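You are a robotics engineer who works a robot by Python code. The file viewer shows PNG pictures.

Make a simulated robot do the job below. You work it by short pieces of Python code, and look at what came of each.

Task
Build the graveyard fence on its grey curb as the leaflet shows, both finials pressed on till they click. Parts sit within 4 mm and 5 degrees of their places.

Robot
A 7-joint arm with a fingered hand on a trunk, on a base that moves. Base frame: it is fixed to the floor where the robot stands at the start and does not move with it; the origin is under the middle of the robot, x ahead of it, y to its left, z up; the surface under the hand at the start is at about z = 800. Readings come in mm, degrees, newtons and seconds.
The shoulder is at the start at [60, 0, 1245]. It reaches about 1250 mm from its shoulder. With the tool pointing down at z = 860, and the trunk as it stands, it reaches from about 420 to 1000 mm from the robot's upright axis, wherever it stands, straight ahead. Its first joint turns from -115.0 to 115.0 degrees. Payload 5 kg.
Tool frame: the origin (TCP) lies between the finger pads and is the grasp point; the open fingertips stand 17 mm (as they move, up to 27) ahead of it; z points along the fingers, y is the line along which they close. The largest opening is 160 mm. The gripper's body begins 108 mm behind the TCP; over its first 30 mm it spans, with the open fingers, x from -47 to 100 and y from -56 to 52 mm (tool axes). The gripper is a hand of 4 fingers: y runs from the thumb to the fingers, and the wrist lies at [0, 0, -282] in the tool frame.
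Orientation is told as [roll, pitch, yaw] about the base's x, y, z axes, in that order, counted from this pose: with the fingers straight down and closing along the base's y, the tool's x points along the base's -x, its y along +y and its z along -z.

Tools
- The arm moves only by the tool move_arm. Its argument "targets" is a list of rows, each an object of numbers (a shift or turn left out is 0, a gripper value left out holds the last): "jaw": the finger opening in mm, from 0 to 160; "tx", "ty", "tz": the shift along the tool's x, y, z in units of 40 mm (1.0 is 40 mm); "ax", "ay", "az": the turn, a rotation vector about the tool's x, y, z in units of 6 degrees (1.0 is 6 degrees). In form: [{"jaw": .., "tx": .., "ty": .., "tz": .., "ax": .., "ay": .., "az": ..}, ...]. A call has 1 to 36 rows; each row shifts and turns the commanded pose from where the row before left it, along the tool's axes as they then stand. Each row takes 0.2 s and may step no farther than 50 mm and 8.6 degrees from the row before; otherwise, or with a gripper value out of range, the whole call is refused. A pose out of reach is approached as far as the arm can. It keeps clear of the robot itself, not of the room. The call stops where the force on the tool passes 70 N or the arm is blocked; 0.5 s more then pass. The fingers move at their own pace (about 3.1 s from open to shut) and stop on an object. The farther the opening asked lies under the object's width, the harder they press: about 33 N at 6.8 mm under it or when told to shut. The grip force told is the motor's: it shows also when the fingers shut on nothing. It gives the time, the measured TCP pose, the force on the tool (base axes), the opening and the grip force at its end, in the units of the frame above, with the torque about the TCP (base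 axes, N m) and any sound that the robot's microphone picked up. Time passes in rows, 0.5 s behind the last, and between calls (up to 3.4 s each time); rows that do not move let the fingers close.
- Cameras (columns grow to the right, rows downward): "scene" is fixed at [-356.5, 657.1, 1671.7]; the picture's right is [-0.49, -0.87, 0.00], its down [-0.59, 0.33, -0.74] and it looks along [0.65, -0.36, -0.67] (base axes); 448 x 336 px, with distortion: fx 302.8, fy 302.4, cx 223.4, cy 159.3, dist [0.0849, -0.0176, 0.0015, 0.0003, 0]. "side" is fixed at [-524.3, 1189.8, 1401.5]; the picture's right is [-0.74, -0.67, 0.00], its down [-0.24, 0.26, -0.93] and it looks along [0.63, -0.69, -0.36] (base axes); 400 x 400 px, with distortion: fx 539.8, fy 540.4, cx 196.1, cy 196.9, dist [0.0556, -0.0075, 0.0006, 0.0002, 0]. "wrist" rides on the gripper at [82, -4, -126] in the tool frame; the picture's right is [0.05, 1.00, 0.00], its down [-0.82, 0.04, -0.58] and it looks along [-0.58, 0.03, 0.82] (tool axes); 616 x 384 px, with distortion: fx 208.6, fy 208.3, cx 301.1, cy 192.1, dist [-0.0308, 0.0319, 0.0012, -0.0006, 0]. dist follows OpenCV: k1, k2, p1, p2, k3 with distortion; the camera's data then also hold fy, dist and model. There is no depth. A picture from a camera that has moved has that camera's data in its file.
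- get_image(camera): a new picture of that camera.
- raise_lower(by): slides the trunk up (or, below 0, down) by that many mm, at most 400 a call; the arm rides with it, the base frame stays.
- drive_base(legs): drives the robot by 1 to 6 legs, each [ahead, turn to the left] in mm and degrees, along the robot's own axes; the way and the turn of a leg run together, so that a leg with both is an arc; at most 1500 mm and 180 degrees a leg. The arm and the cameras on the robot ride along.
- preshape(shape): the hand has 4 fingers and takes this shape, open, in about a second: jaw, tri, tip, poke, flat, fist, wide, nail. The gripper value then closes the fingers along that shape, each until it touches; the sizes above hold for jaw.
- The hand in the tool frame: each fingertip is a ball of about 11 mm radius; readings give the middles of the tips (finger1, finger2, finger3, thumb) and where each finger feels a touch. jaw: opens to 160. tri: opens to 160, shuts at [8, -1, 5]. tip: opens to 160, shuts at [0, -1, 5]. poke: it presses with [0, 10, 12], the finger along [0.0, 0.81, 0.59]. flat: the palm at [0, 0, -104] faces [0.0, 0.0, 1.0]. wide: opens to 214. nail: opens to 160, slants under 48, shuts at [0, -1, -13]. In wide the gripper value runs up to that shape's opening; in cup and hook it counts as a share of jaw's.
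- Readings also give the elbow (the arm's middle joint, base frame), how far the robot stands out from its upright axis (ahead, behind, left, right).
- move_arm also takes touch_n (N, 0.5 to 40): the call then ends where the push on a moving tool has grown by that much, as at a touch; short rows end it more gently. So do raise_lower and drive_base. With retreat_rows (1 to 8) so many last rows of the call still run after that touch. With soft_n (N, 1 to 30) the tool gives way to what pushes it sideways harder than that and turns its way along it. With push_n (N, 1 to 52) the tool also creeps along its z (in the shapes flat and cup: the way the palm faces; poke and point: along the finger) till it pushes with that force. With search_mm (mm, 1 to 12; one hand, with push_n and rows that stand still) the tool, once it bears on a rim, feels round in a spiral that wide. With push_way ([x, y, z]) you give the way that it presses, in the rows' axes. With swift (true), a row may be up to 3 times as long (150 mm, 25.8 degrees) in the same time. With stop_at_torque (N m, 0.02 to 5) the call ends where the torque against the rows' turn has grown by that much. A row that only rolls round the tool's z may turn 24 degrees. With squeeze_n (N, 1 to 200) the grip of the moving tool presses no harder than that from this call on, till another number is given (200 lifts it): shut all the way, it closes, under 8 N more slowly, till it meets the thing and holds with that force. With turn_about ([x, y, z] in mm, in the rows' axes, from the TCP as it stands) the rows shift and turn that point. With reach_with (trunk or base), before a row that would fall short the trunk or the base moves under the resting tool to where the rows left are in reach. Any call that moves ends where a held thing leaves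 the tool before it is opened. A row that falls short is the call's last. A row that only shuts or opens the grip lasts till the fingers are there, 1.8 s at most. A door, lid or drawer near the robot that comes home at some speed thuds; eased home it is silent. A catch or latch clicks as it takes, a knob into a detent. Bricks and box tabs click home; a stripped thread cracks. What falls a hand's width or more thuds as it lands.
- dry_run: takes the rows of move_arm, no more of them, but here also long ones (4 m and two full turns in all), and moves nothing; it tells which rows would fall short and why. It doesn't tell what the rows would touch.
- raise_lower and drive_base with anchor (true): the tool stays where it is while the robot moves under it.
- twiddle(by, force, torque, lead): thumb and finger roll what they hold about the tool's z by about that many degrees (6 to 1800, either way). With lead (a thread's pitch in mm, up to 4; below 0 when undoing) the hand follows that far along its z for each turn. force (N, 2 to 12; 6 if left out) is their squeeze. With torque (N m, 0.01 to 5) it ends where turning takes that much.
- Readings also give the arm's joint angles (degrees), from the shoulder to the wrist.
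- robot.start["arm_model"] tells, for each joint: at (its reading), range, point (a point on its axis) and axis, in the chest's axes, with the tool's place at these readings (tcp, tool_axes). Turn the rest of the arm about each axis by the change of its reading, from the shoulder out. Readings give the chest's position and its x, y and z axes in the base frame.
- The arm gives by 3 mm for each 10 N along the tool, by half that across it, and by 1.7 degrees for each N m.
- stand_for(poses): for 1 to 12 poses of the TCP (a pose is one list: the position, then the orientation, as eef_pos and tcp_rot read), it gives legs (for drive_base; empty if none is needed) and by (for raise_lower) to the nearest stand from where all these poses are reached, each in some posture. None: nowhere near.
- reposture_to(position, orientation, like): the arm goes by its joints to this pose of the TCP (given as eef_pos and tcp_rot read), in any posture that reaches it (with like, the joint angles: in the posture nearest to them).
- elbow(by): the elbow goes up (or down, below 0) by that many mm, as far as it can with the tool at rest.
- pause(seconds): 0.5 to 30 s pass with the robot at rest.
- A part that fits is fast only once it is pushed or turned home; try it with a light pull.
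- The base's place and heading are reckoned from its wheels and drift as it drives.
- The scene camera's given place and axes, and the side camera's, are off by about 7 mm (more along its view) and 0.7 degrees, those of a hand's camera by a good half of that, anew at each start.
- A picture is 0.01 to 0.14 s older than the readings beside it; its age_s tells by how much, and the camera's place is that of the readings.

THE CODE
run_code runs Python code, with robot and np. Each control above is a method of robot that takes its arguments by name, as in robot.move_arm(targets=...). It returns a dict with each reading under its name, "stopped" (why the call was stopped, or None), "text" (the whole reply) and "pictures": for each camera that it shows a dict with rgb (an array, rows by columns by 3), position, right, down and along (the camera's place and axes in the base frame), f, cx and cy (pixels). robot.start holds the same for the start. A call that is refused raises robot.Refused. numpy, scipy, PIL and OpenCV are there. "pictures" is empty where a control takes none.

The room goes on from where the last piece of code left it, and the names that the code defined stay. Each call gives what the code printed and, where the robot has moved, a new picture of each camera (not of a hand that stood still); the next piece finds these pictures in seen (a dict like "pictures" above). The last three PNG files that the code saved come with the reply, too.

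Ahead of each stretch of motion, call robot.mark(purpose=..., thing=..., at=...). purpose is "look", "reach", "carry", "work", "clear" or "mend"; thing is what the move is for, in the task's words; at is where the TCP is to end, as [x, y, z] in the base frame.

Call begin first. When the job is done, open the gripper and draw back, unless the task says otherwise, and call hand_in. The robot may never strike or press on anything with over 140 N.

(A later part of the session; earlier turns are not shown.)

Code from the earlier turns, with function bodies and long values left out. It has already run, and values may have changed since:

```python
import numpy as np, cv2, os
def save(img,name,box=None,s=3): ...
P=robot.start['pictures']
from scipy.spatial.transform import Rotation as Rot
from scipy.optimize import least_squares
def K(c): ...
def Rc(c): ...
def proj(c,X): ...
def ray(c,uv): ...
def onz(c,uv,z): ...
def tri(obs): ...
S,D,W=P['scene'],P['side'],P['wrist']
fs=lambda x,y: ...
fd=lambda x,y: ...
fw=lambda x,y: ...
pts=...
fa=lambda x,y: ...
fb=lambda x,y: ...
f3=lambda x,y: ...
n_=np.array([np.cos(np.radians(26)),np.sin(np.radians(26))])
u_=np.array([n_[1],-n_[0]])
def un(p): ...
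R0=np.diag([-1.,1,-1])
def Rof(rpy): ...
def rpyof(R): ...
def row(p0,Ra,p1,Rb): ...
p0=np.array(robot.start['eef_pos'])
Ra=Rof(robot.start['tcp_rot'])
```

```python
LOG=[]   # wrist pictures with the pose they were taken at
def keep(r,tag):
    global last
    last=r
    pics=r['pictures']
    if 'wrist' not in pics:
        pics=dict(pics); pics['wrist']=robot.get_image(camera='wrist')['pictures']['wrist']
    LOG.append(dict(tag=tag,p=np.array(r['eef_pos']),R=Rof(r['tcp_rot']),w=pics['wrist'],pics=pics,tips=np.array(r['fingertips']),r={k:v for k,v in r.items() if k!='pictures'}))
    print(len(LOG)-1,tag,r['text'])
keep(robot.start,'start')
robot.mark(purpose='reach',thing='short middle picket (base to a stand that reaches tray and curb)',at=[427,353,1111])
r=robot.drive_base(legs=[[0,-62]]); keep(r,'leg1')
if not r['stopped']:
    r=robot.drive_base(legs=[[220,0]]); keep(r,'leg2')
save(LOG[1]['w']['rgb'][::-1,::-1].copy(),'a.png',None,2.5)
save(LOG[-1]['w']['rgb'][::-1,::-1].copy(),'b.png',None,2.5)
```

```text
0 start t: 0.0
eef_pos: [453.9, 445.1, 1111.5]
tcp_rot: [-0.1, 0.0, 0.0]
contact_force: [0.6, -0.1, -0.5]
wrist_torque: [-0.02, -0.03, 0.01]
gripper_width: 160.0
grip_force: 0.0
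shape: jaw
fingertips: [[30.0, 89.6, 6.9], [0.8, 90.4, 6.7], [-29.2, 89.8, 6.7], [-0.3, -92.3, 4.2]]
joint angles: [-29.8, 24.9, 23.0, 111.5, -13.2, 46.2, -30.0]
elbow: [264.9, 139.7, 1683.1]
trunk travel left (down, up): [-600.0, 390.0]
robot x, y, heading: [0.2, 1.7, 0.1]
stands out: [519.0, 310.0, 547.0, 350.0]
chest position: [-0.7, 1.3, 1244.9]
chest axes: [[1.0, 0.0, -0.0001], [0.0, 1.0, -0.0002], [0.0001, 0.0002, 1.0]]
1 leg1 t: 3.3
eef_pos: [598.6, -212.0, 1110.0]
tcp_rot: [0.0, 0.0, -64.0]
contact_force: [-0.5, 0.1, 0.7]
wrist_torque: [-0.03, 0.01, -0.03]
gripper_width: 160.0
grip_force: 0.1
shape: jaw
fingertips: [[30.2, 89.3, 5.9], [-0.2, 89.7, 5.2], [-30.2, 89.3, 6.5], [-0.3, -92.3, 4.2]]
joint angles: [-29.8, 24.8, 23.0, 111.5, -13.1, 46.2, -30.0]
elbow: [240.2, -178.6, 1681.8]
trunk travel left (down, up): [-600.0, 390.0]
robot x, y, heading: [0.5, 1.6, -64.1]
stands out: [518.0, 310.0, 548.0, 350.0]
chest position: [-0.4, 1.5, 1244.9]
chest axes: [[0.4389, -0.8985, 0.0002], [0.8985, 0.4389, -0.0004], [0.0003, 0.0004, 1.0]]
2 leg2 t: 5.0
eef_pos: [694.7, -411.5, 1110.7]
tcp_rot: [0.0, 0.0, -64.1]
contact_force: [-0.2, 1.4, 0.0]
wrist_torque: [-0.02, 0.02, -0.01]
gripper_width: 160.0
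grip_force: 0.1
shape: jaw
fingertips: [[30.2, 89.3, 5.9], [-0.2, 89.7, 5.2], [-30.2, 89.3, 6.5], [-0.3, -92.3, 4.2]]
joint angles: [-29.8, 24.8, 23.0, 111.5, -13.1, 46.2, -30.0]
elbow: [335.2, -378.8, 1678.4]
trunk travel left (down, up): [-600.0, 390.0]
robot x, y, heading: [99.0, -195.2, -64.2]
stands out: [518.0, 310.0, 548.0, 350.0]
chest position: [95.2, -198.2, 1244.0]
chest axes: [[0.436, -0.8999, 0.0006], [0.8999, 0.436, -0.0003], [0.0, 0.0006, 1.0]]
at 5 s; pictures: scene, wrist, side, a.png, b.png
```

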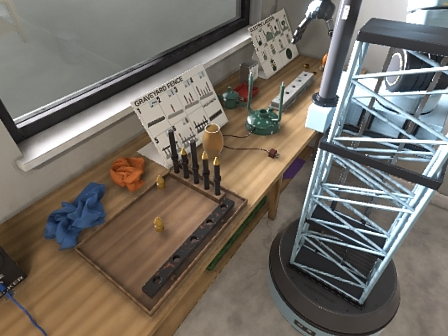

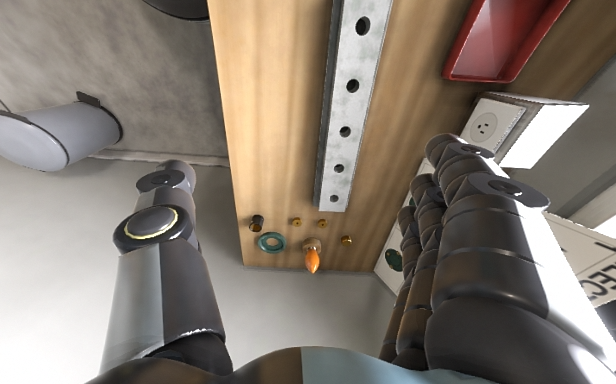

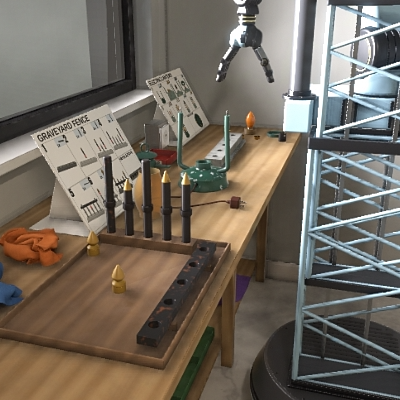

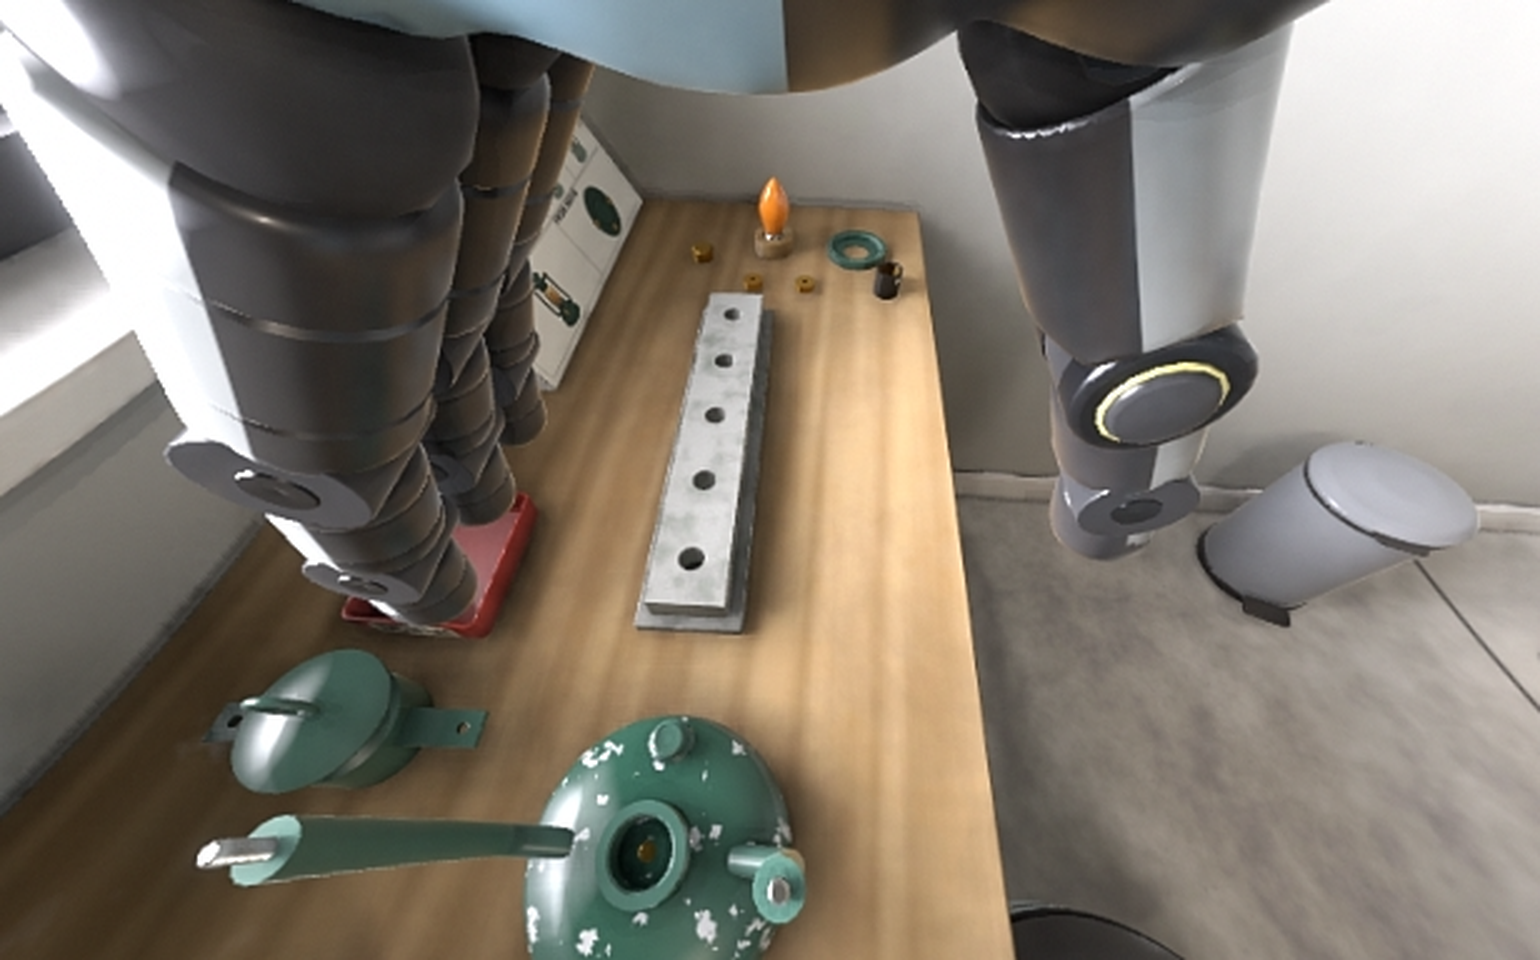

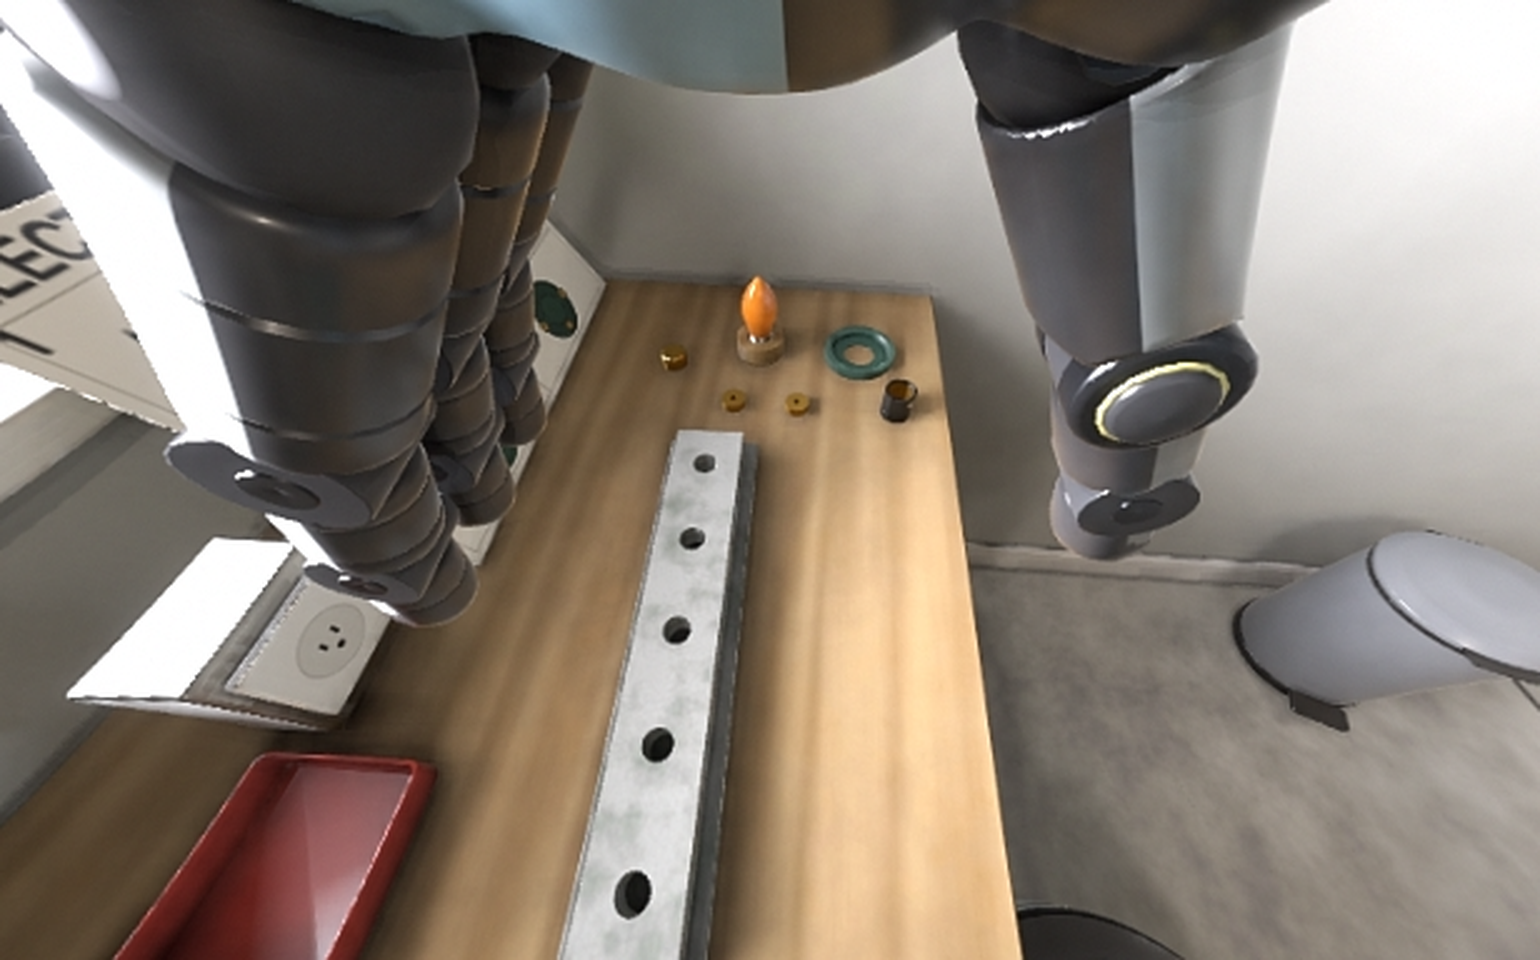

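```python
g=lambda x,y,s=2.5:(616-x/s-.5,384-y/s-.5)
W1,W2=LOG[1]['w'],LOG[2]['w']
h1=[(691,558),(704,480),(714,415),(723,360),(731,315)]
h2=[(632,894),(657,745),(677,630),(692,538),(705,463)]
for a,b in zip(h1,h2):
    X,e=tri([(W1,g(*a)),(W2,g(*b))]); print(X,un(X),e)
for nm,a,b in [('nut1',(752,280),(733,398)),('nut2',(805,282),(797,402)),('corner',(917,211),(931,295)),('cb',(710,294),(678,430))]:
    X,e=tri([(W1,g(*a)),(W2,g(*b))]); print(nm,X,un(X),e)
for nm,a,s_,d_ in [('lampR',(780,892),fa(580,572),fb(679,352)),('lampL',(205,856),fa(358,508),fb(353,335))]:
    X,e=tri([(W1,g(*a)),(S,s_),(D,d_)]); print(nm,X,un(X),e)
save(seen['scene']['rgb'],'a.png',(120,55,240,185),9)
save(seen['side']['rgb'],'b.png',(25,95,165,240),8)
save(W2['rgb'],'c.png',(310,0,400,140),9)
```

```text
[ 723.8 -275.1  843.4] [564.5 530.  843.4] [array([-0.6, -0.1]), array([0.9, 0. ])]
[ 758.8 -346.2  844.4] [643.8 530.3 844.4] [array([-0.5, -0.1]), array([0.7, 0.1])]
[ 794.3 -417.9  844.9] [723.8 530.7 844.9] [array([-0.8, -0.1]), array([1.1, 0.1])]
[ 829.2 -488.8  847. ] [802.8 531.  847. ] [array([-0.8, -0.2]), array([1. , 0.1])]
[ 865.9 -562.2  843.8] [884.9 531.8 843.8] [array([-0.7, -0.2]), array([0.9, 0.2])]
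nut1 [ 902.3 -666.6  818.1] [994.7 518.8 818.1] [array([-0.4, -0.1]), array([0.5, 0.1])]
nut2 [ 835.4 -692.1  822. ] [988.3 447.4 822. ] [array([-0.3, -0. ]), array([0.4, 0. ])]
corner [ 775.6 -959.7  811.5] [1202.6  276.4  811.5] [array([-0.2,  0.1]), array([ 0.3, -0.1])]
cb [ 910.8 -583.   844.9] [923.2 563.1 844.9] [array([-0.4, -0.1]), array([0.6, 0.1])]
lampR [ 553.5 -132.7 1050.4] [ 361.9  439.3 1050.4] [array([-4.5,  2.3]), array([-0.9,  0. ]), array([ 0.1, -0.1])]
lampL [ 696.6  -66.  1050.4] [ 364.7  597.2 1050.4] [array([-15.7,   2.3]), array([-0.9, -0.7]), array([-0.3, -0.7])]
at 5 s; pictures: a.png, b.png, c.png
```

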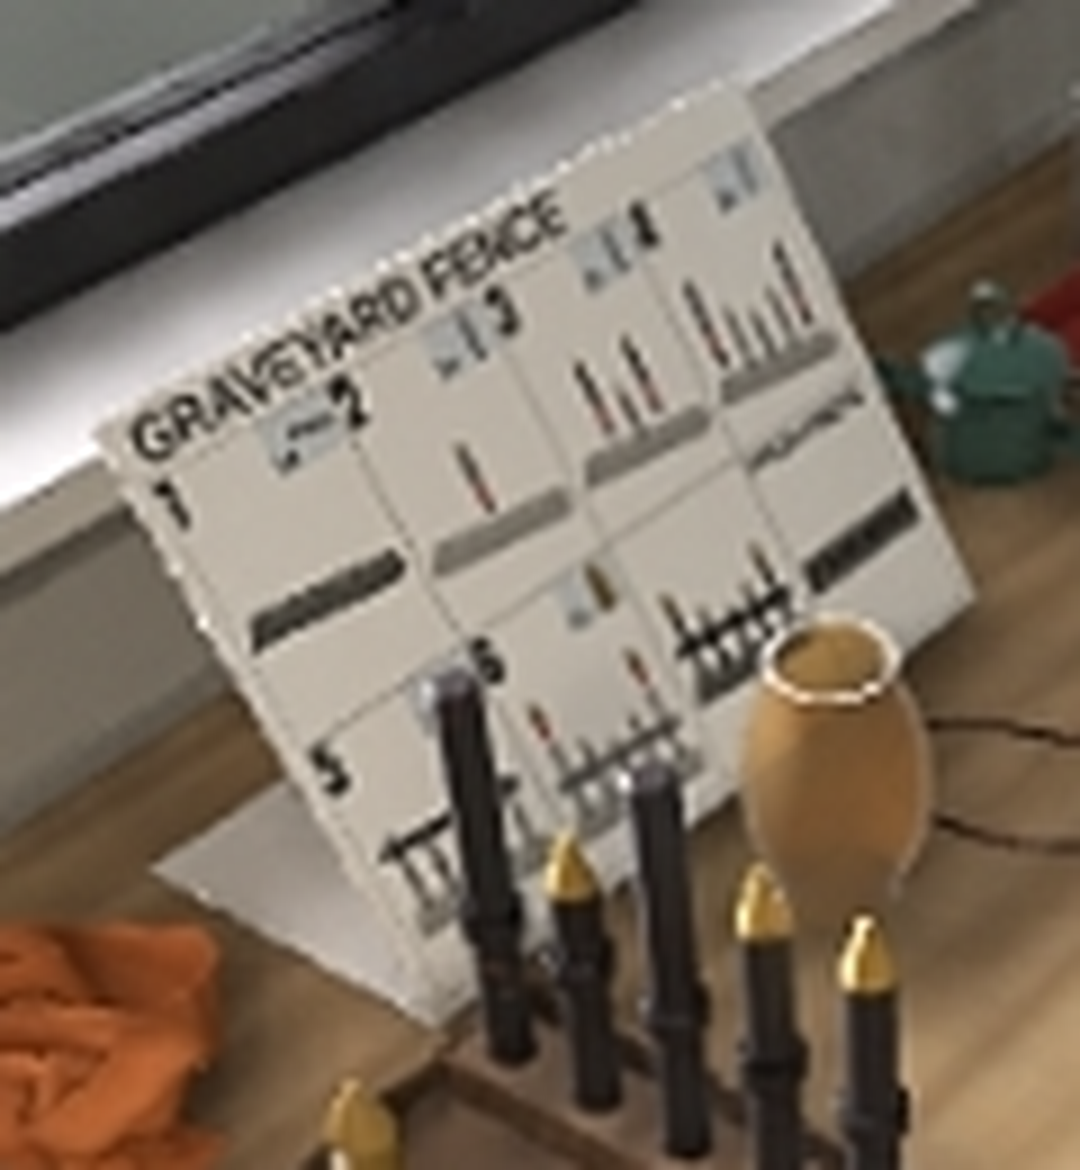

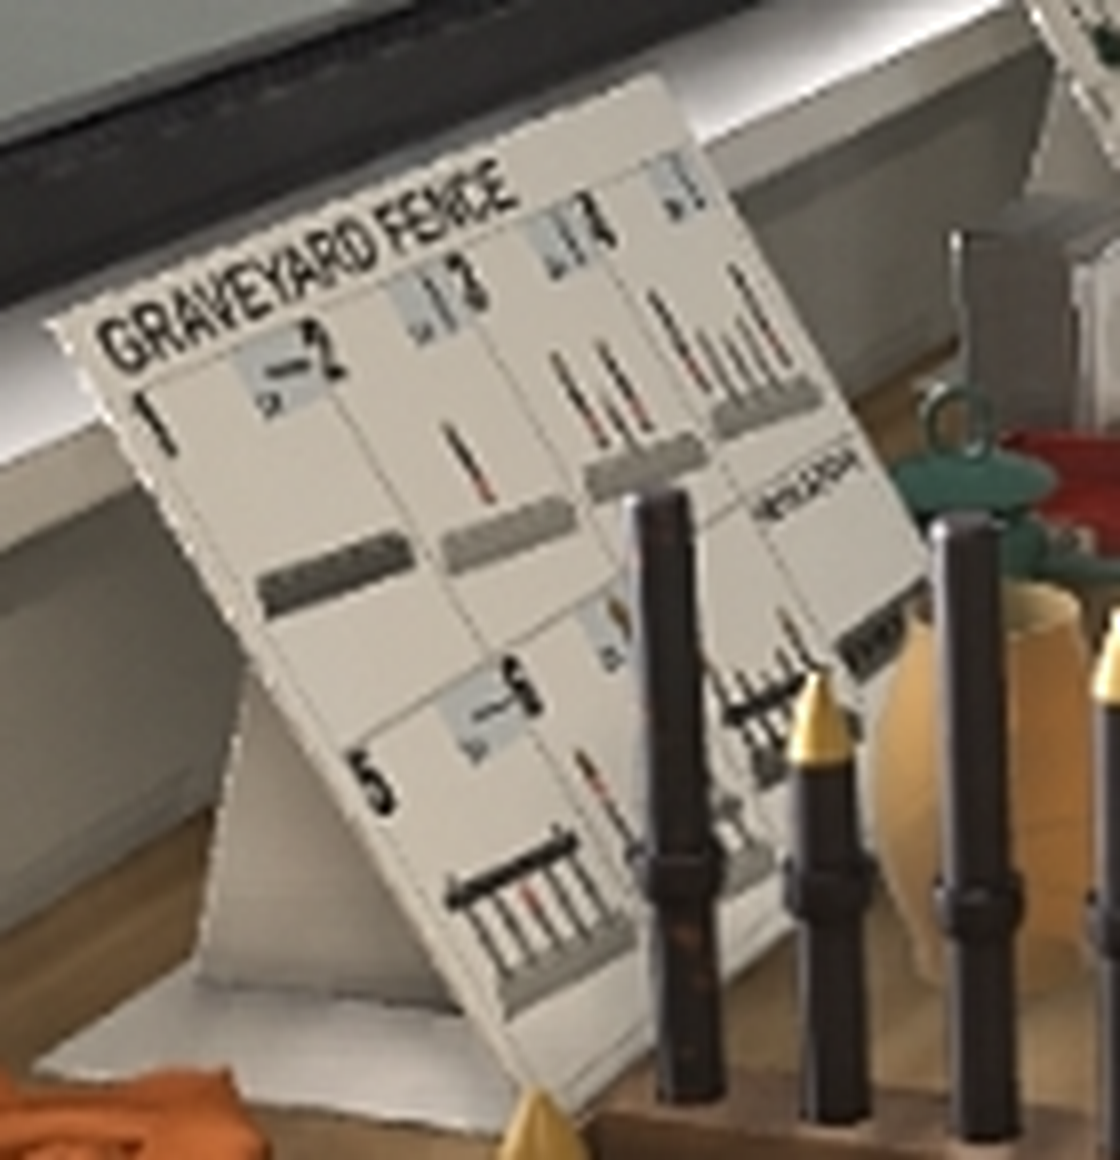

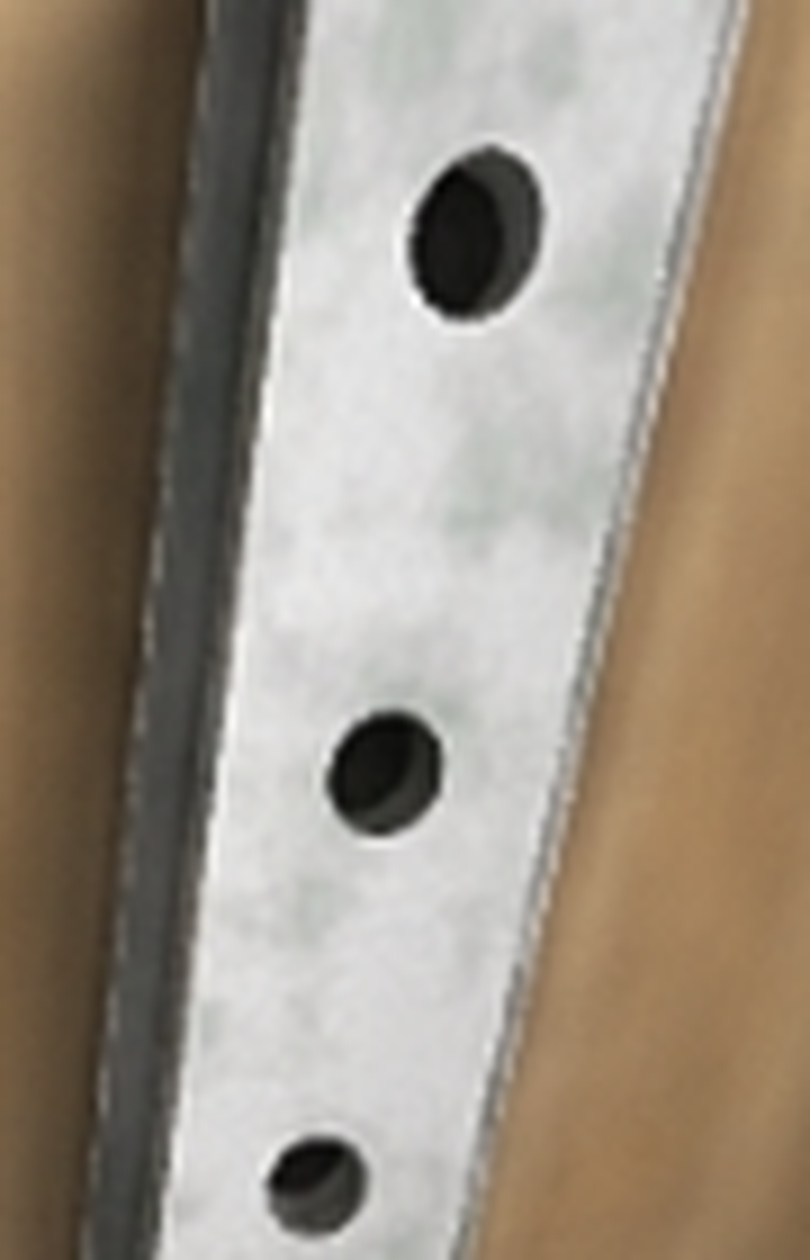

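```python
robot.mark(purpose='reach',thing='short middle picket',at=[425,350,1111])
r=robot.drive_base(legs=[[0,77]]); keep(r,'leg3')
save(LOG[-1]['w']['rgb'][::-1,::-1].copy(),'b.png',None,2.5)
```

```text
3 leg3 t: 8.8
eef_pos: [426.2, 344.5, 1110.5]
tcp_rot: [-0.1, -0.2, 14.2]
contact_force: [0.6, 0.1, 0.0]
wrist_torque: [0.0, 0.0, -0.01]
gripper_width: 160.0
grip_force: 0.2
shape: jaw
fingertips: [[30.2, 89.3, 5.9], [-0.2, 89.7, 5.2], [-30.2, 89.3, 6.5], [-0.3, -92.3, 4.2]]
joint angles: [-29.9, 24.8, 22.9, 111.5, -13.3, 46.2, -29.8]
elbow: [316.6, 1.2, 1680.5]
trunk travel left (down, up): [-600.0, 390.0]
robot x, y, heading: [95.7, -199.0, 14.1]
stands out: [518.0, 310.0, 548.0, 350.0]
chest position: [97.0, -198.0, 1245.0]
chest axes: [[0.9693, 0.2459, -0.0001], [-0.2459, 0.9693, -0.0003], [0.0, 0.0003, 1.0]]
at 9 s; pictures: scene, wrist, side, b.png
```

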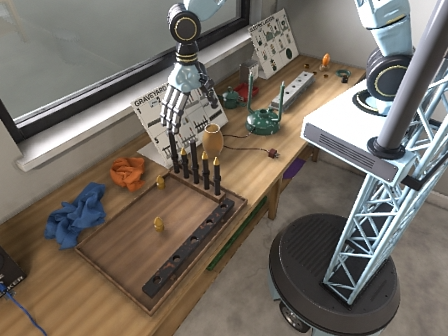

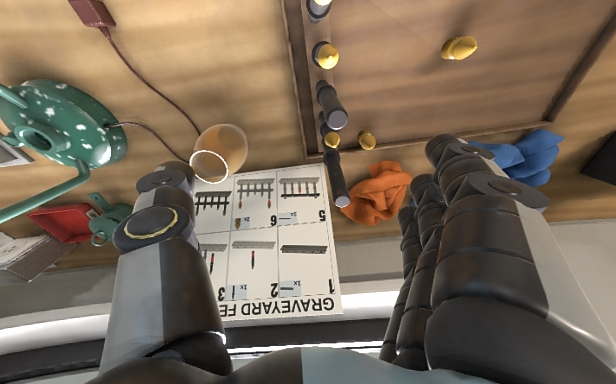

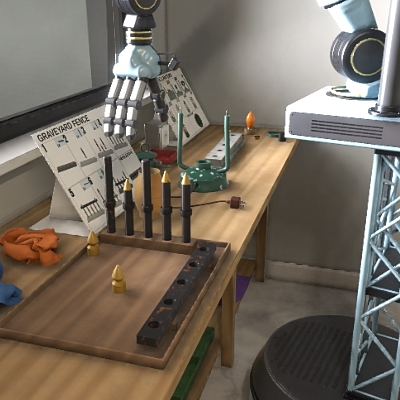

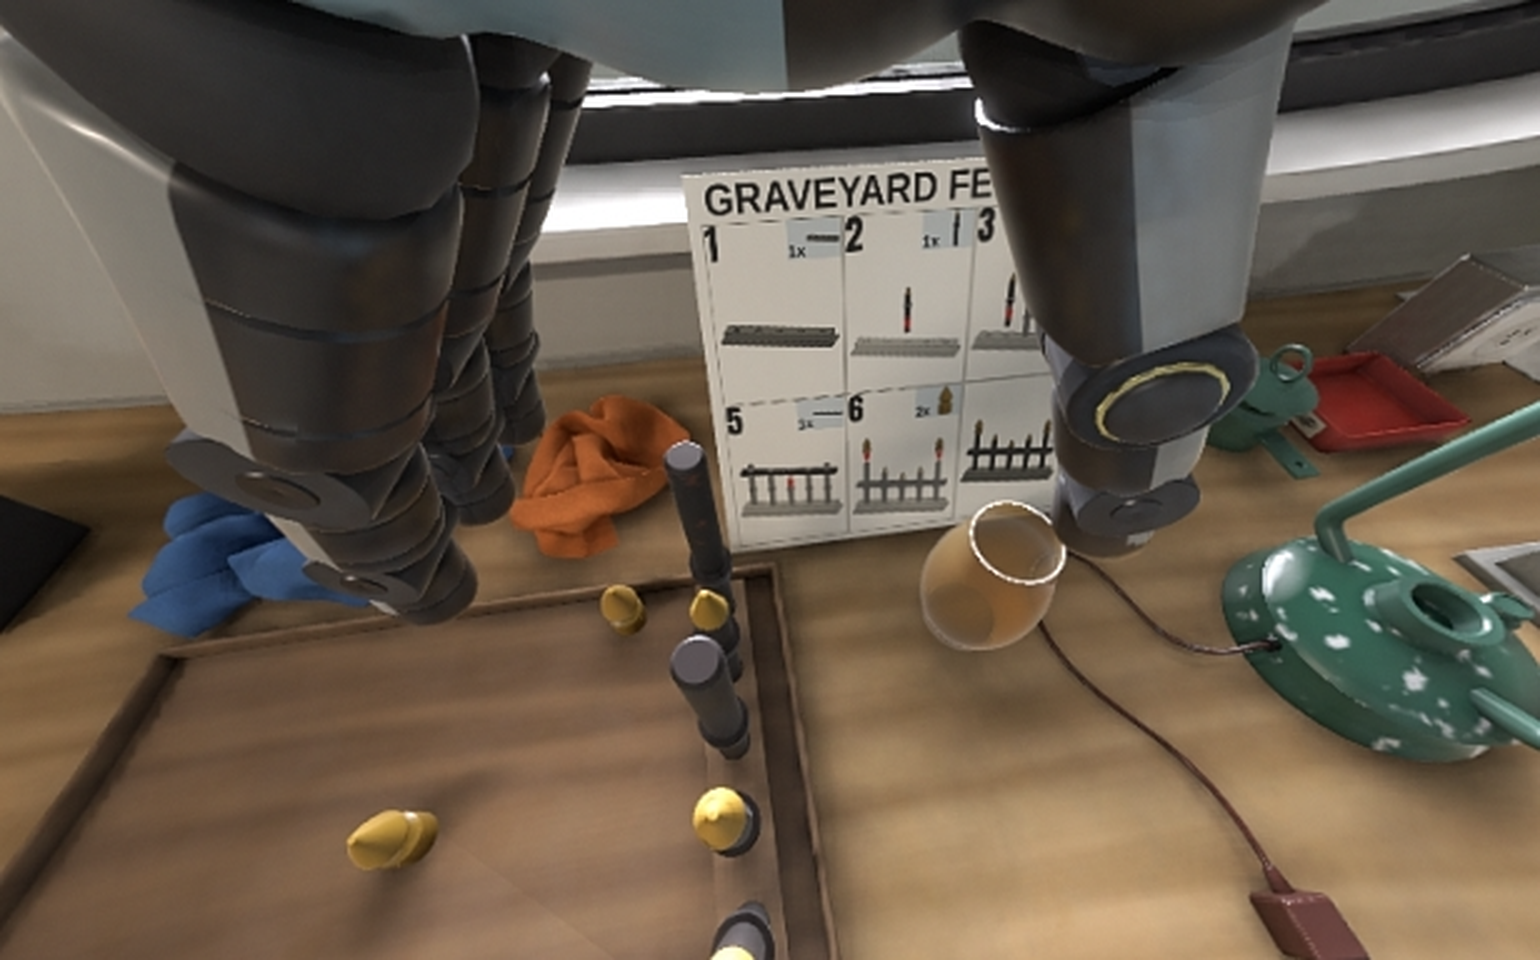

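```python
W0,W3=LOG[0]['w'],LOG[3]['w']
for nm,a,b in [('post1top',(500,631),(685,458)),('pk1tip',(544,828),(705,597)),('post2top',(682,952),(696,660)),('pk2tip',(786,1187),(713,817)),('fin1tip',(307,832),(615,597)),('leafTL',(317,193),(682,176)),('leafBL',(428,726),(732,552))]:
    X,e=tri([(W0,fw(*a)),(W3,g(*b))]); print(nm,X,un(X),e)
print(onz(W3,g(348,848),868))
r=robot.preshape(shape='tri'); keep(r,'tri')
save(LOG[-1]['w']['rgb'][::-1,::-1].copy(),'b.png',None,2.5)
```

```text
post1top [ 489.1  415.5 1031.4] [-159.1  621.7 1031.4] [array([ 0.6, -4.2]), array([-1.4,  3.5])]
pk1tip [444.6 394.3 971.6] [-159.5  572.4  971.6] [array([ 0.5, -3.9]), array([-1.5,  3.2])]
post2top [ 399.1  371.5 1029.4] [-159.   521.6 1029.4] [array([ 0.1, -5.7]), array([-2.2,  4.4])]
pk2tip [ 353.1  348.4 1008.2] [-158.3  470.1 1008.2] [array([-1. , -8.1]), array([-2.6,  5.7])]
fin1tip [467. 494. 854.] [-239.3  636.3  854. ] [array([ 0.7, -4.3]), array([-1.7,  3.5])]
leafTL [ 670.4  491.1 1076.5] [-147.5  817.8 1076.5] [array([ 0.1, -2.7]), array([-0.2,  2.5])]
leafBL [550.  433.2 807. ] [-148.3  684.3  807. ] [array([ 0.4, -2.3]), array([-0.9,  2. ])]
[274.8 560.1 868. ]
4 tri t: 9.7
eef_pos: [426.7, 344.1, 1110.5]
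tcp_rot: [0.0, -0.1, 14.2]
contact_force: [0.4, 0.5, 0.3]
wrist_torque: [0.0, 0.01, 0.01]
gripper_width: 160.0
grip_force: 0.0
shape: tri
fingertips: [[30.2, 89.3, 5.9], [-0.2, 89.7, 5.2], [-30.2, 124.6, -14.6], [-0.2, -93.1, 3.5]]
joint angles: [-29.8, 24.8, 23.0, 111.5, -13.2, 46.2, -29.9]
elbow: [316.6, 1.2, 1680.5]
trunk travel left (down, up): [-600.0, 390.0]
robot x, y, heading: [95.7, -199.0, 14.1]
stands out: [518.0, 310.0, 584.0, 350.0]
chest position: [96.9, -198.1, 1245.0]
chest axes: [[0.9696, 0.2449, -0.0001], [-0.2449, 0.9696, -0.0002], [0.0, 0.0002, 1.0]]
at 10 s; pictures: scene, wrist, side, b.png
```

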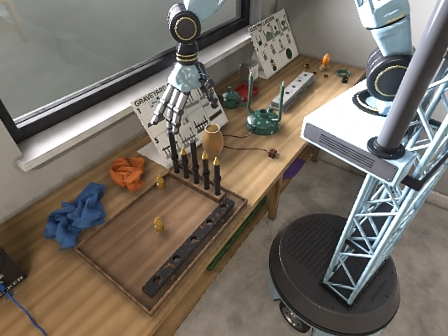

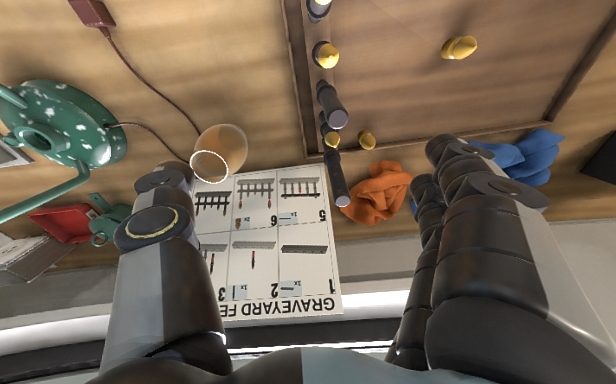

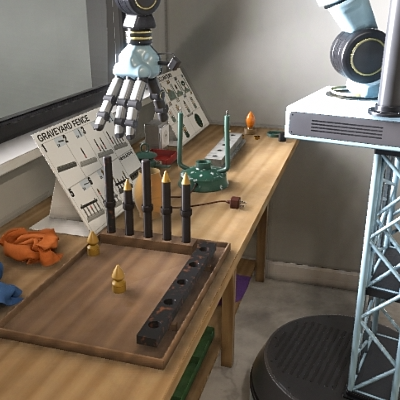

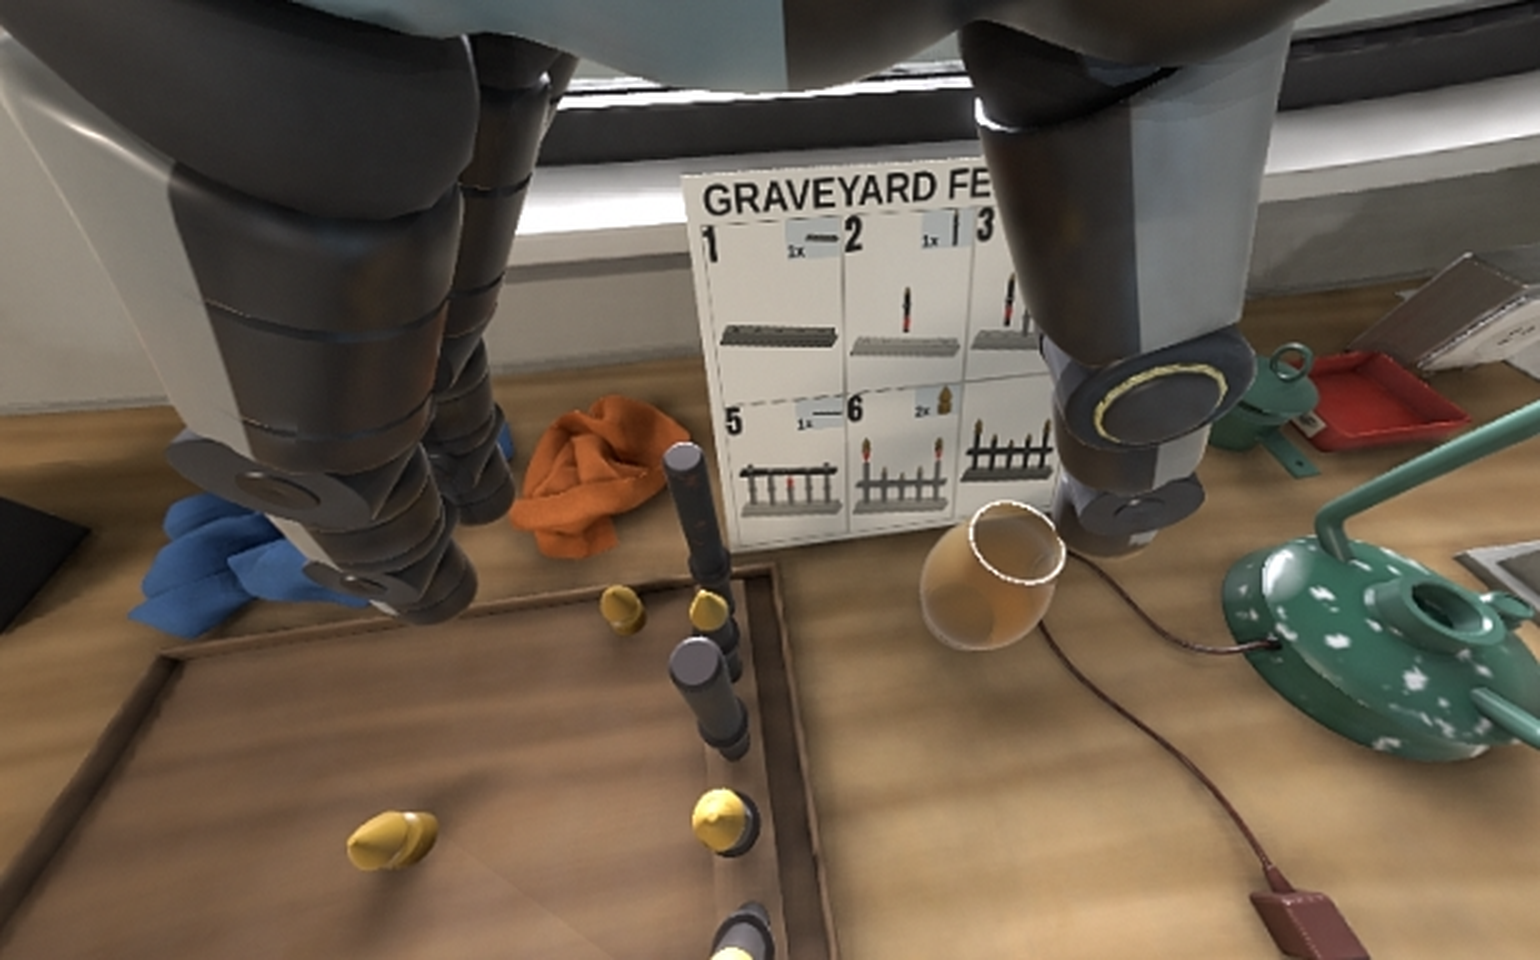

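```python
from scipy.spatial.transform import Slerp
from scipy.interpolate import CubicSpline, PchipInterpolator
def cur(): return np.array(last['eef_pos'],float),Rof(last['tcp_rot'])
def Y(yaw): return Rof([0,0,yaw])
def rows_from(poses,start=None,jaws=None):
    p,R=start if start else cur(); out=[]
    for i,(q,Q) in enumerate(poses):
        rw=row(p,R,q,Q)
        if jaws is not None and jaws[i] is not None: rw['jaw']=float(jaws[i])
        out.append(rw); p,R=np.array(q,float),Q
    return out
def path(wps,step=40,astep=7,start=None,ease=True,n=None):
    """smooth path through waypoints [(p,R)], eased at both ends"""
    p,R=start if start else cur()
    Ps=np.array([p]+[w[0] for w in wps],float); Rs=Rot.from_matrix(np.array([R]+[w[1] for w in wps]))
    d=np.linalg.norm(np.diff(Ps,axis=0),axis=1)/step
    a=np.degrees((Rs[:-1].inv()*Rs[1:]).magnitude())/astep
    s=np.r_[0,np.cumsum(np.maximum(np.maximum(d,a),1e-3))]
    f=PchipInterpolator(s,Ps); sl=Slerp(s,Rs)
    N=n or max(1,int(np.ceil(s[-1]))+(2 if ease and s[-1]>1.5 else 0))
    while True:
        w=np.ones(N)
        if ease and N>=4: w[0]=w[-1]=.4; w[1]=w[-2]=.75
        t=np.clip(np.cumsum(w)/w.sum()*s[-1],0,s[-1])
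        poses=[(f(x),sl(x).as_matrix()) for x in t]
        rw=rows_from(poses,(p,R))
        if all(np.linalg.norm([q['tx'],q['ty'],q['tz']])*40<49 and np.linalg.norm([q['ax'],q['ay'],q['az']])*6<8.4 for q in rw): return poses
        N+=1
def go(wps,tag,jaw=None,step=40,astep=7,n=None,still=0,**kw):
    poses=path(wps,step,astep,n=n)
    rw=rows_from(poses)
    if jaw is not None: rw[0]['jaw']=float(jaw)
    rw+= [dict(tx=0.0) for _ in range(still)]
    r=robot.move_arm(targets=rw,**kw); keep(r,tag)
    print('   err',np.array(r['eef_pos'])-wps[-1][0], 'rows',len(rw))
    return r
def flip(i=-1,name='b.png',box=None,s=2.5): save(LOG[i]['w']['rgb'][::-1,::-1].copy(),name,box,s)
robot.mark(purpose='reach',thing='short middle picket',at=[449,392,940])
r=go([((449,390,1070),Y(27))],'over pk1',jaw=60,n=9)
flip()
```

```text
5 over pk1 t: 12.2
eef_pos: [448.7, 390.9, 1069.1]
tcp_rot: [-0.2, -0.1, 26.9]
contact_force: [0.5, 0.0, 0.1]
wrist_torque: [0.01, -0.02, 0.0]
gripper_width: 61.3
grip_force: 0.0
shape: tri
fingertips: [[30.1, 38.9, 5.9], [-0.4, 39.1, 5.8], [-29.4, 123.8, -14.9], [-0.2, -44.9, 3.3]]
joint angles: [-30.4, 32.9, 24.0, 105.0, -18.2, 45.8, -38.9]
elbow: [356.5, 40.1, 1645.3]
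joints allow a turn about the tool's z of: [280.0, -170.0]
trunk travel left (down, up): [-600.0, 390.0]
robot x, y, heading: [95.7, -199.0, 14.1]
stands out: [548.0, 310.0, 629.0, 350.0]
chest position: [96.8, -198.3, 1245.0]
chest axes: [[0.9696, 0.2449, 0.0], [-0.2449, 0.9696, -0.0001], [-0.0001, 0.0001, 1.0]]
   err [-0.3  0.9 -0.9] rows 9
at 12 s; pictures: scene, wrist, side, b.png
```

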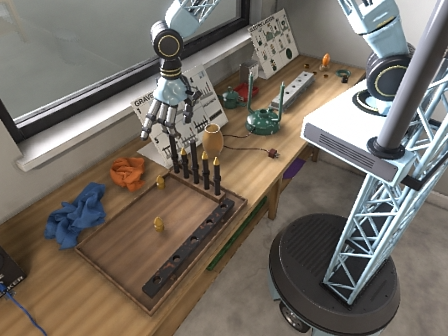

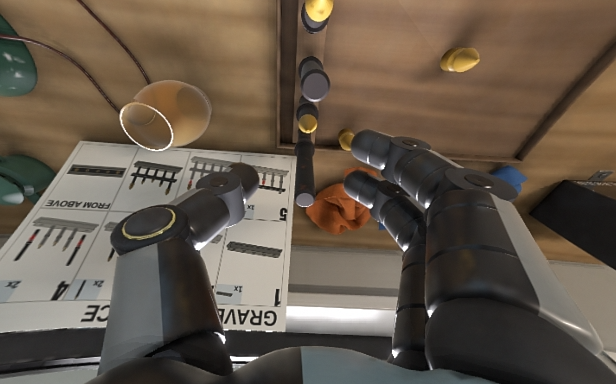

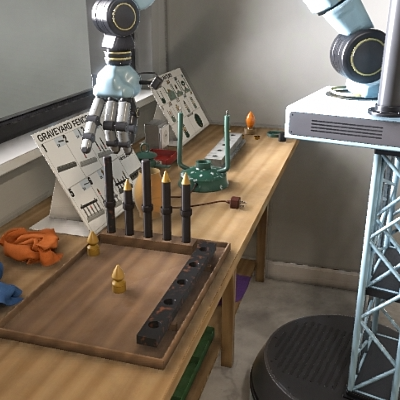

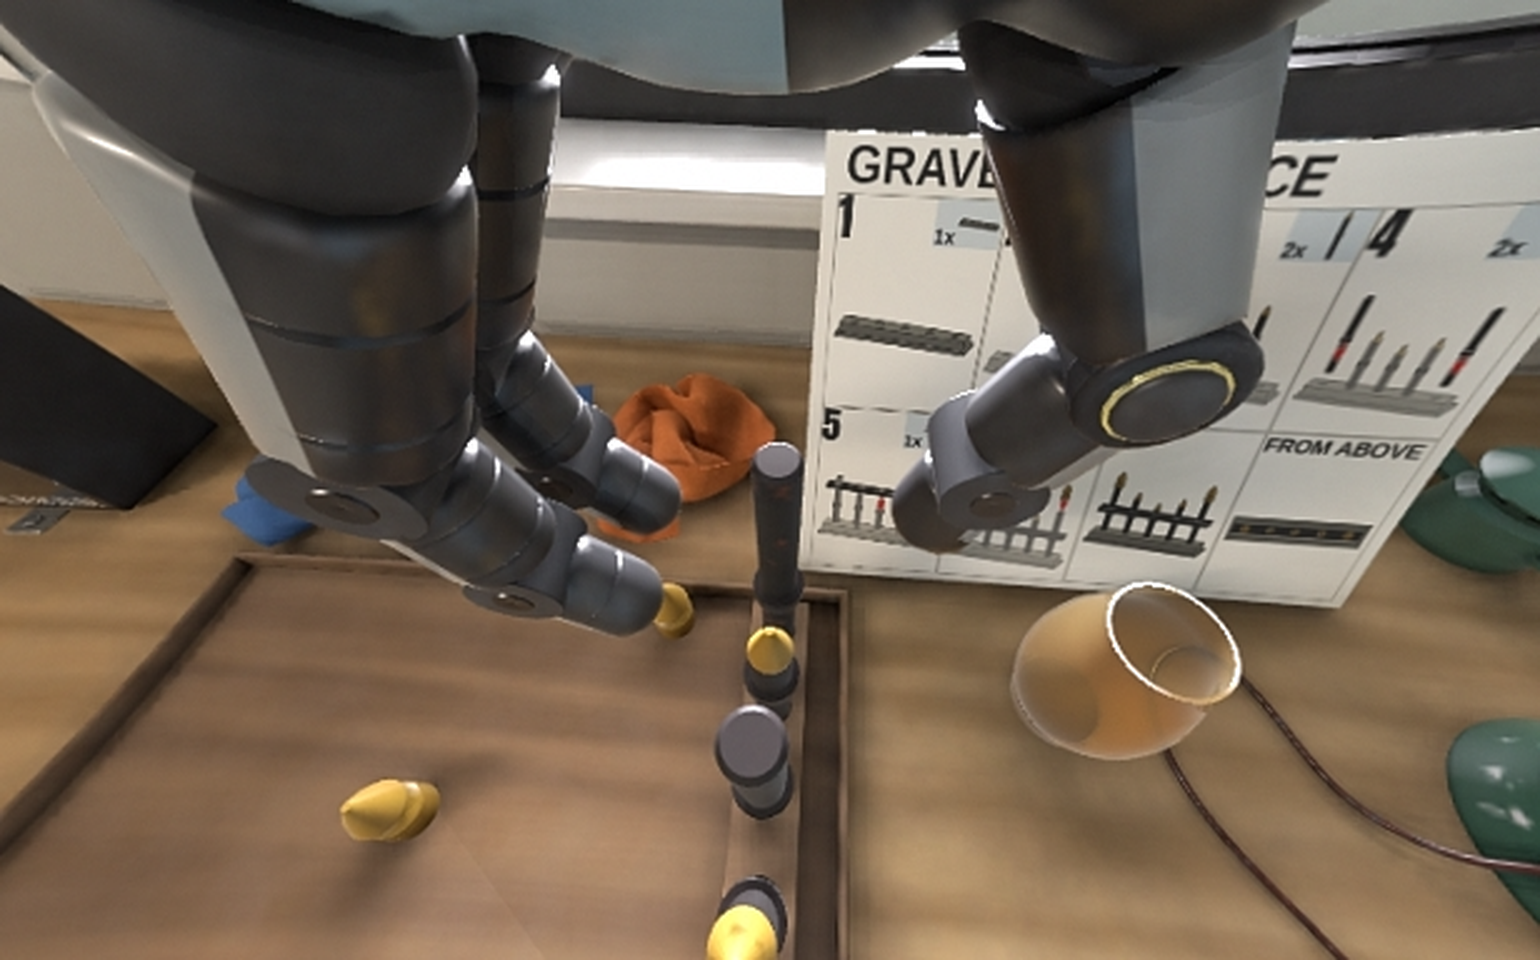

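```python
# nominal camera pose in the tool frame, from the readings
def cam_in_tool(L):
    c=L['w']; return L['R'].T@(c['position']-L['p']), Rc(c)@L['R']
for L in LOG:
    t,Q=cam_in_tool(L); print(np.round(t,2).tolist(), np.round(np.degrees(Rot.from_matrix(Q).as_rotvec()),2).tolist())
sift=cv2.SIFT_create(nfeatures=4000,contrastThreshold=0.015)
def feats(L):
    if 'kp' not in L:
        gr=cv2.cvtColor(L['w']['rgb'],cv2.COLOR_RGB2GRAY)
        gr=cv2.resize(gr,None,fx=2,fy=2,interpolation=cv2.INTER_CUBIC)
        kp,de=sift.detectAndCompute(gr,None)
        L['kp']=np.array([((k.pt[0]-.25+.5)/2-.5,(k.pt[1]-.25+.5)/2-.5) for k in kp]); L['de']=de
    return L['kp'],L['de']
def matches(i,j,tol=5):
    a,da=feats(LOG[i]); b,db=feats(LOG[j])
    m=cv2.BFMatcher().knnMatch(da,db,k=2); out=[]
    for x,y in m:
        if x.distance<0.75*y.distance:
            pa,pb=a[x.queryIdx],b[x.trainIdx]
            if np.linalg.norm(pa-pb)<3: continue
            X,e=tri([(LOG[i]['w'],pa),(LOG[j]['w'],pb)])
            if np.abs(e).max()<tol and 700<X[2]<1100 and np.linalg.norm(X-LOG[i]['w']['position'])<900: out.append((x.queryIdx,x.trainIdx,X))
    return out
for i,j in [(3,5),(4,5),(0,3),(0,5),(1,2)]:
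    print(i,j,len(matches(i,j,7)))
```

```text
[79.8, -4.32, -124.99] [28.17, 26.71, -84.05]
[81.09, -4.06, -127.7] [28.2, 26.65, -84.04]
[80.8, -5.01, -125.4] [28.07, 26.76, -84.03]
[80.61, -3.75, -124.98] [28.05, 26.54, -84.04]
[80.97, -4.93, -126.94] [28.0, 26.6, -84.14]
[82.73, -5.67, -124.03] [28.28, 26.7, -84.07]
3 5 159
4 5 161
0 3 274
0 5 93
1 2 54
at 12 s; pictures: none, as the robot has not moved
```

```python
np.set_printoptions(precision=2,suppress=True,linewidth=150)
for L in LOG: print(L['p'],L['w']['position'],L['r']['tcp_rot'])
T_nom=np.array([82,-4,-126.])
Qs=Rot.from_matrix(np.array([cam_in_tool(L)[1] for L in LOG])); Q_nom=Qs.mean().as_matrix()
print(Q_nom)
W_=LOG[0]['w']; KW=K(W_); DW=np.array(W_['dist'],float)
def und(uv): return cv2.undistortPointsIter(np.array(uv,float).reshape(-1,1,2),KW,DW,None,None,(3,100,1e-10)).reshape(-1,2)
def rv(v): return Rot.from_rotvec(np.radians(v)).as_matrix()
def tracks(pairs,tol=7):
    par={}
    def find(a):
        while par.setdefault(a,a)!=a: a=par[a]
        return a
    for i,j in pairs:
        for a,b,X in matches(i,j,tol): par[find((i,a))]=find((j,b))
    G={}
    for k in list(par): G.setdefault(find(k),[]).append(k)
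    out=[];seen_=set()
    for v in G.values():
        if len({i for i,_ in v})==len(v) and len(v)>1:
            t=sorted((i,tuple(LOG[i]['kp'][a])) for i,a in v)
            if t[0] in seen_: continue
            seen_.add(t[0]); out.append(t)
    return out
def BA(views,TR,odo={0:0,1:1,2:2},sp=0.6,sr=0.1,verbose=True,x0=None,extra=None,spx=0.35):
    vi={v:k for k,v in enumerate(views)}; nv=len(views)
    ov=np.array([vi[i] for t in TR for i,_ in t]); ot=np.array([k for k,t in enumerate(TR) for _ in t])
    on=und([uv for t in TR for _,uv in t]); nt=len(TR)
    def cams(x):
        Q=rv(x[3:6])@Q_nom; T=T_nom+x[:3]; C=[];M=[]
        for v in views:
            d=x[6+6*vi[v]:12+6*vi[v]]; R=rv(d[3:])@LOG[v]['R']
            C.append(LOG[v]['p']+d[:3]+R@T); M.append(Q@R.T)
        return np.array(C),np.array(M)
    def res(x,full=False):
        C,M=cams(x)
        d=np.einsum('nji,nj->ni',M[ov],np.c_[on,np.ones(len(on))]); d/=np.linalg.norm(d,axis=1)[:,None]
        Pm=np.eye(3)-d[:,:,None]*d[:,None,:]
        A=np.zeros((nt,3,3));b=np.zeros((nt,3)); np.add.at(A,ot,Pm); np.add.at(b,ot,np.einsum('nij,nj->ni',Pm,C[ov]))
        X=np.linalg.solve(A+1e-9*np.eye(3),b[...,None])[...,0]
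        q=np.einsum('nij,nj->ni',M[ov],X[ot]-C[ov]); e=(q[:,:2]/q[:,2:]-on)*208.5
        if full: return X,e
        e=e/spx; n=np.linalg.norm(e,axis=1); e=e*(np.sqrt(np.log1p(n**2/2)*2)/np.maximum(n,1e-9))[:,None]
        pr=[x[:3]/3,x[3:6]/0.4]
        for v in views:
            d_=x[6+6*vi[v]:12+6*vi[v]]
            pr+=[d_[:3]/(np.array([15,15,sp]) if v in odo else sp), d_[3:]/(np.array([sr,sr,1.5]) if v in odo else sr)]
        if extra: pr.append(extra(x,X))
        return np.r_[e.ravel(),np.concatenate(pr)]
    s=least_squares(res,np.zeros(6+6*nv) if x0 is None else x0,x_scale=np.tile([1,1,1,.2,.2,.2],nv+1))
    X,e=res(s.x,True); C,M=cams(s.x)
    cov=np.linalg.inv(s.jac.T@s.jac)
    if verbose:
        print('mount',s.x[:6],'+-',np.sqrt(np.diag(cov))[:6],'median px',np.median(np.linalg.norm(e,axis=1)).round(2),nt)
        for v in views: print(v,s.x[6+6*vi[v]:12+6*vi[v]])
    for v in views:
        c=dict(LOG[v]['w']); c.update(position=C[vi[v]],right=M[vi[v]][0],down=M[vi[v]][1],along=M[vi[v]][2]); LOG[v]['c']=c
    return s.x,X,e
TR=tracks([(3,5),(0,3),(0,5),(1,2)])
x,X,e=BA([0,1,2,3,5],TR)
```

```text
[ 453.9  445.1 1111.5] [ 374.1  441.  1236.5] [-0.1, 0.0, 0.0]
[ 598.6 -212.  1110. ] [ 559.4 -140.9 1237.7] [0.0, 0.0, -64.0]
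[ 694.7 -411.5 1110.7] [ 654.9 -341.  1236.1] [0.0, 0.0, -64.1]
[ 426.2  344.5 1110.5] [ 348.5  321.2 1235.2] [-0.1, -0.2, 14.2]
[ 426.7  344.1 1110.5] [ 349.2  319.4 1237.3] [0.0, -0.1, 14.2]
[ 448.7  390.9 1069.1] [ 377.1  348.7 1193. ] [-0.2, -0.1, 26.9]
[[ 0.05  1.   -0.  ]
 [-0.82  0.04 -0.58]
 [-0.58  0.03  0.82]]
mount [-0.57  0.73 -0.01 -0.05  0.46  0.25] +- [2.49 2.6  3.   0.2  0.31 0.35] median px 0.11 428
0 [-7.41  0.93 -0.32  0.05  0.06  0.34]
1 [ 0.18  0.03 -0.03  0.01 -0.    0.03]
2 [-0.18 -0.02  0.03 -0.01  0.01 -0.02]
3 [ 0.19 -0.05  0.41 -0.09  0.08  0.04]
5 [-0.18  0.05 -0.09  0.06 -0.15 -0.05]
at 12 s; pictures: none, as the robot has not moved
```

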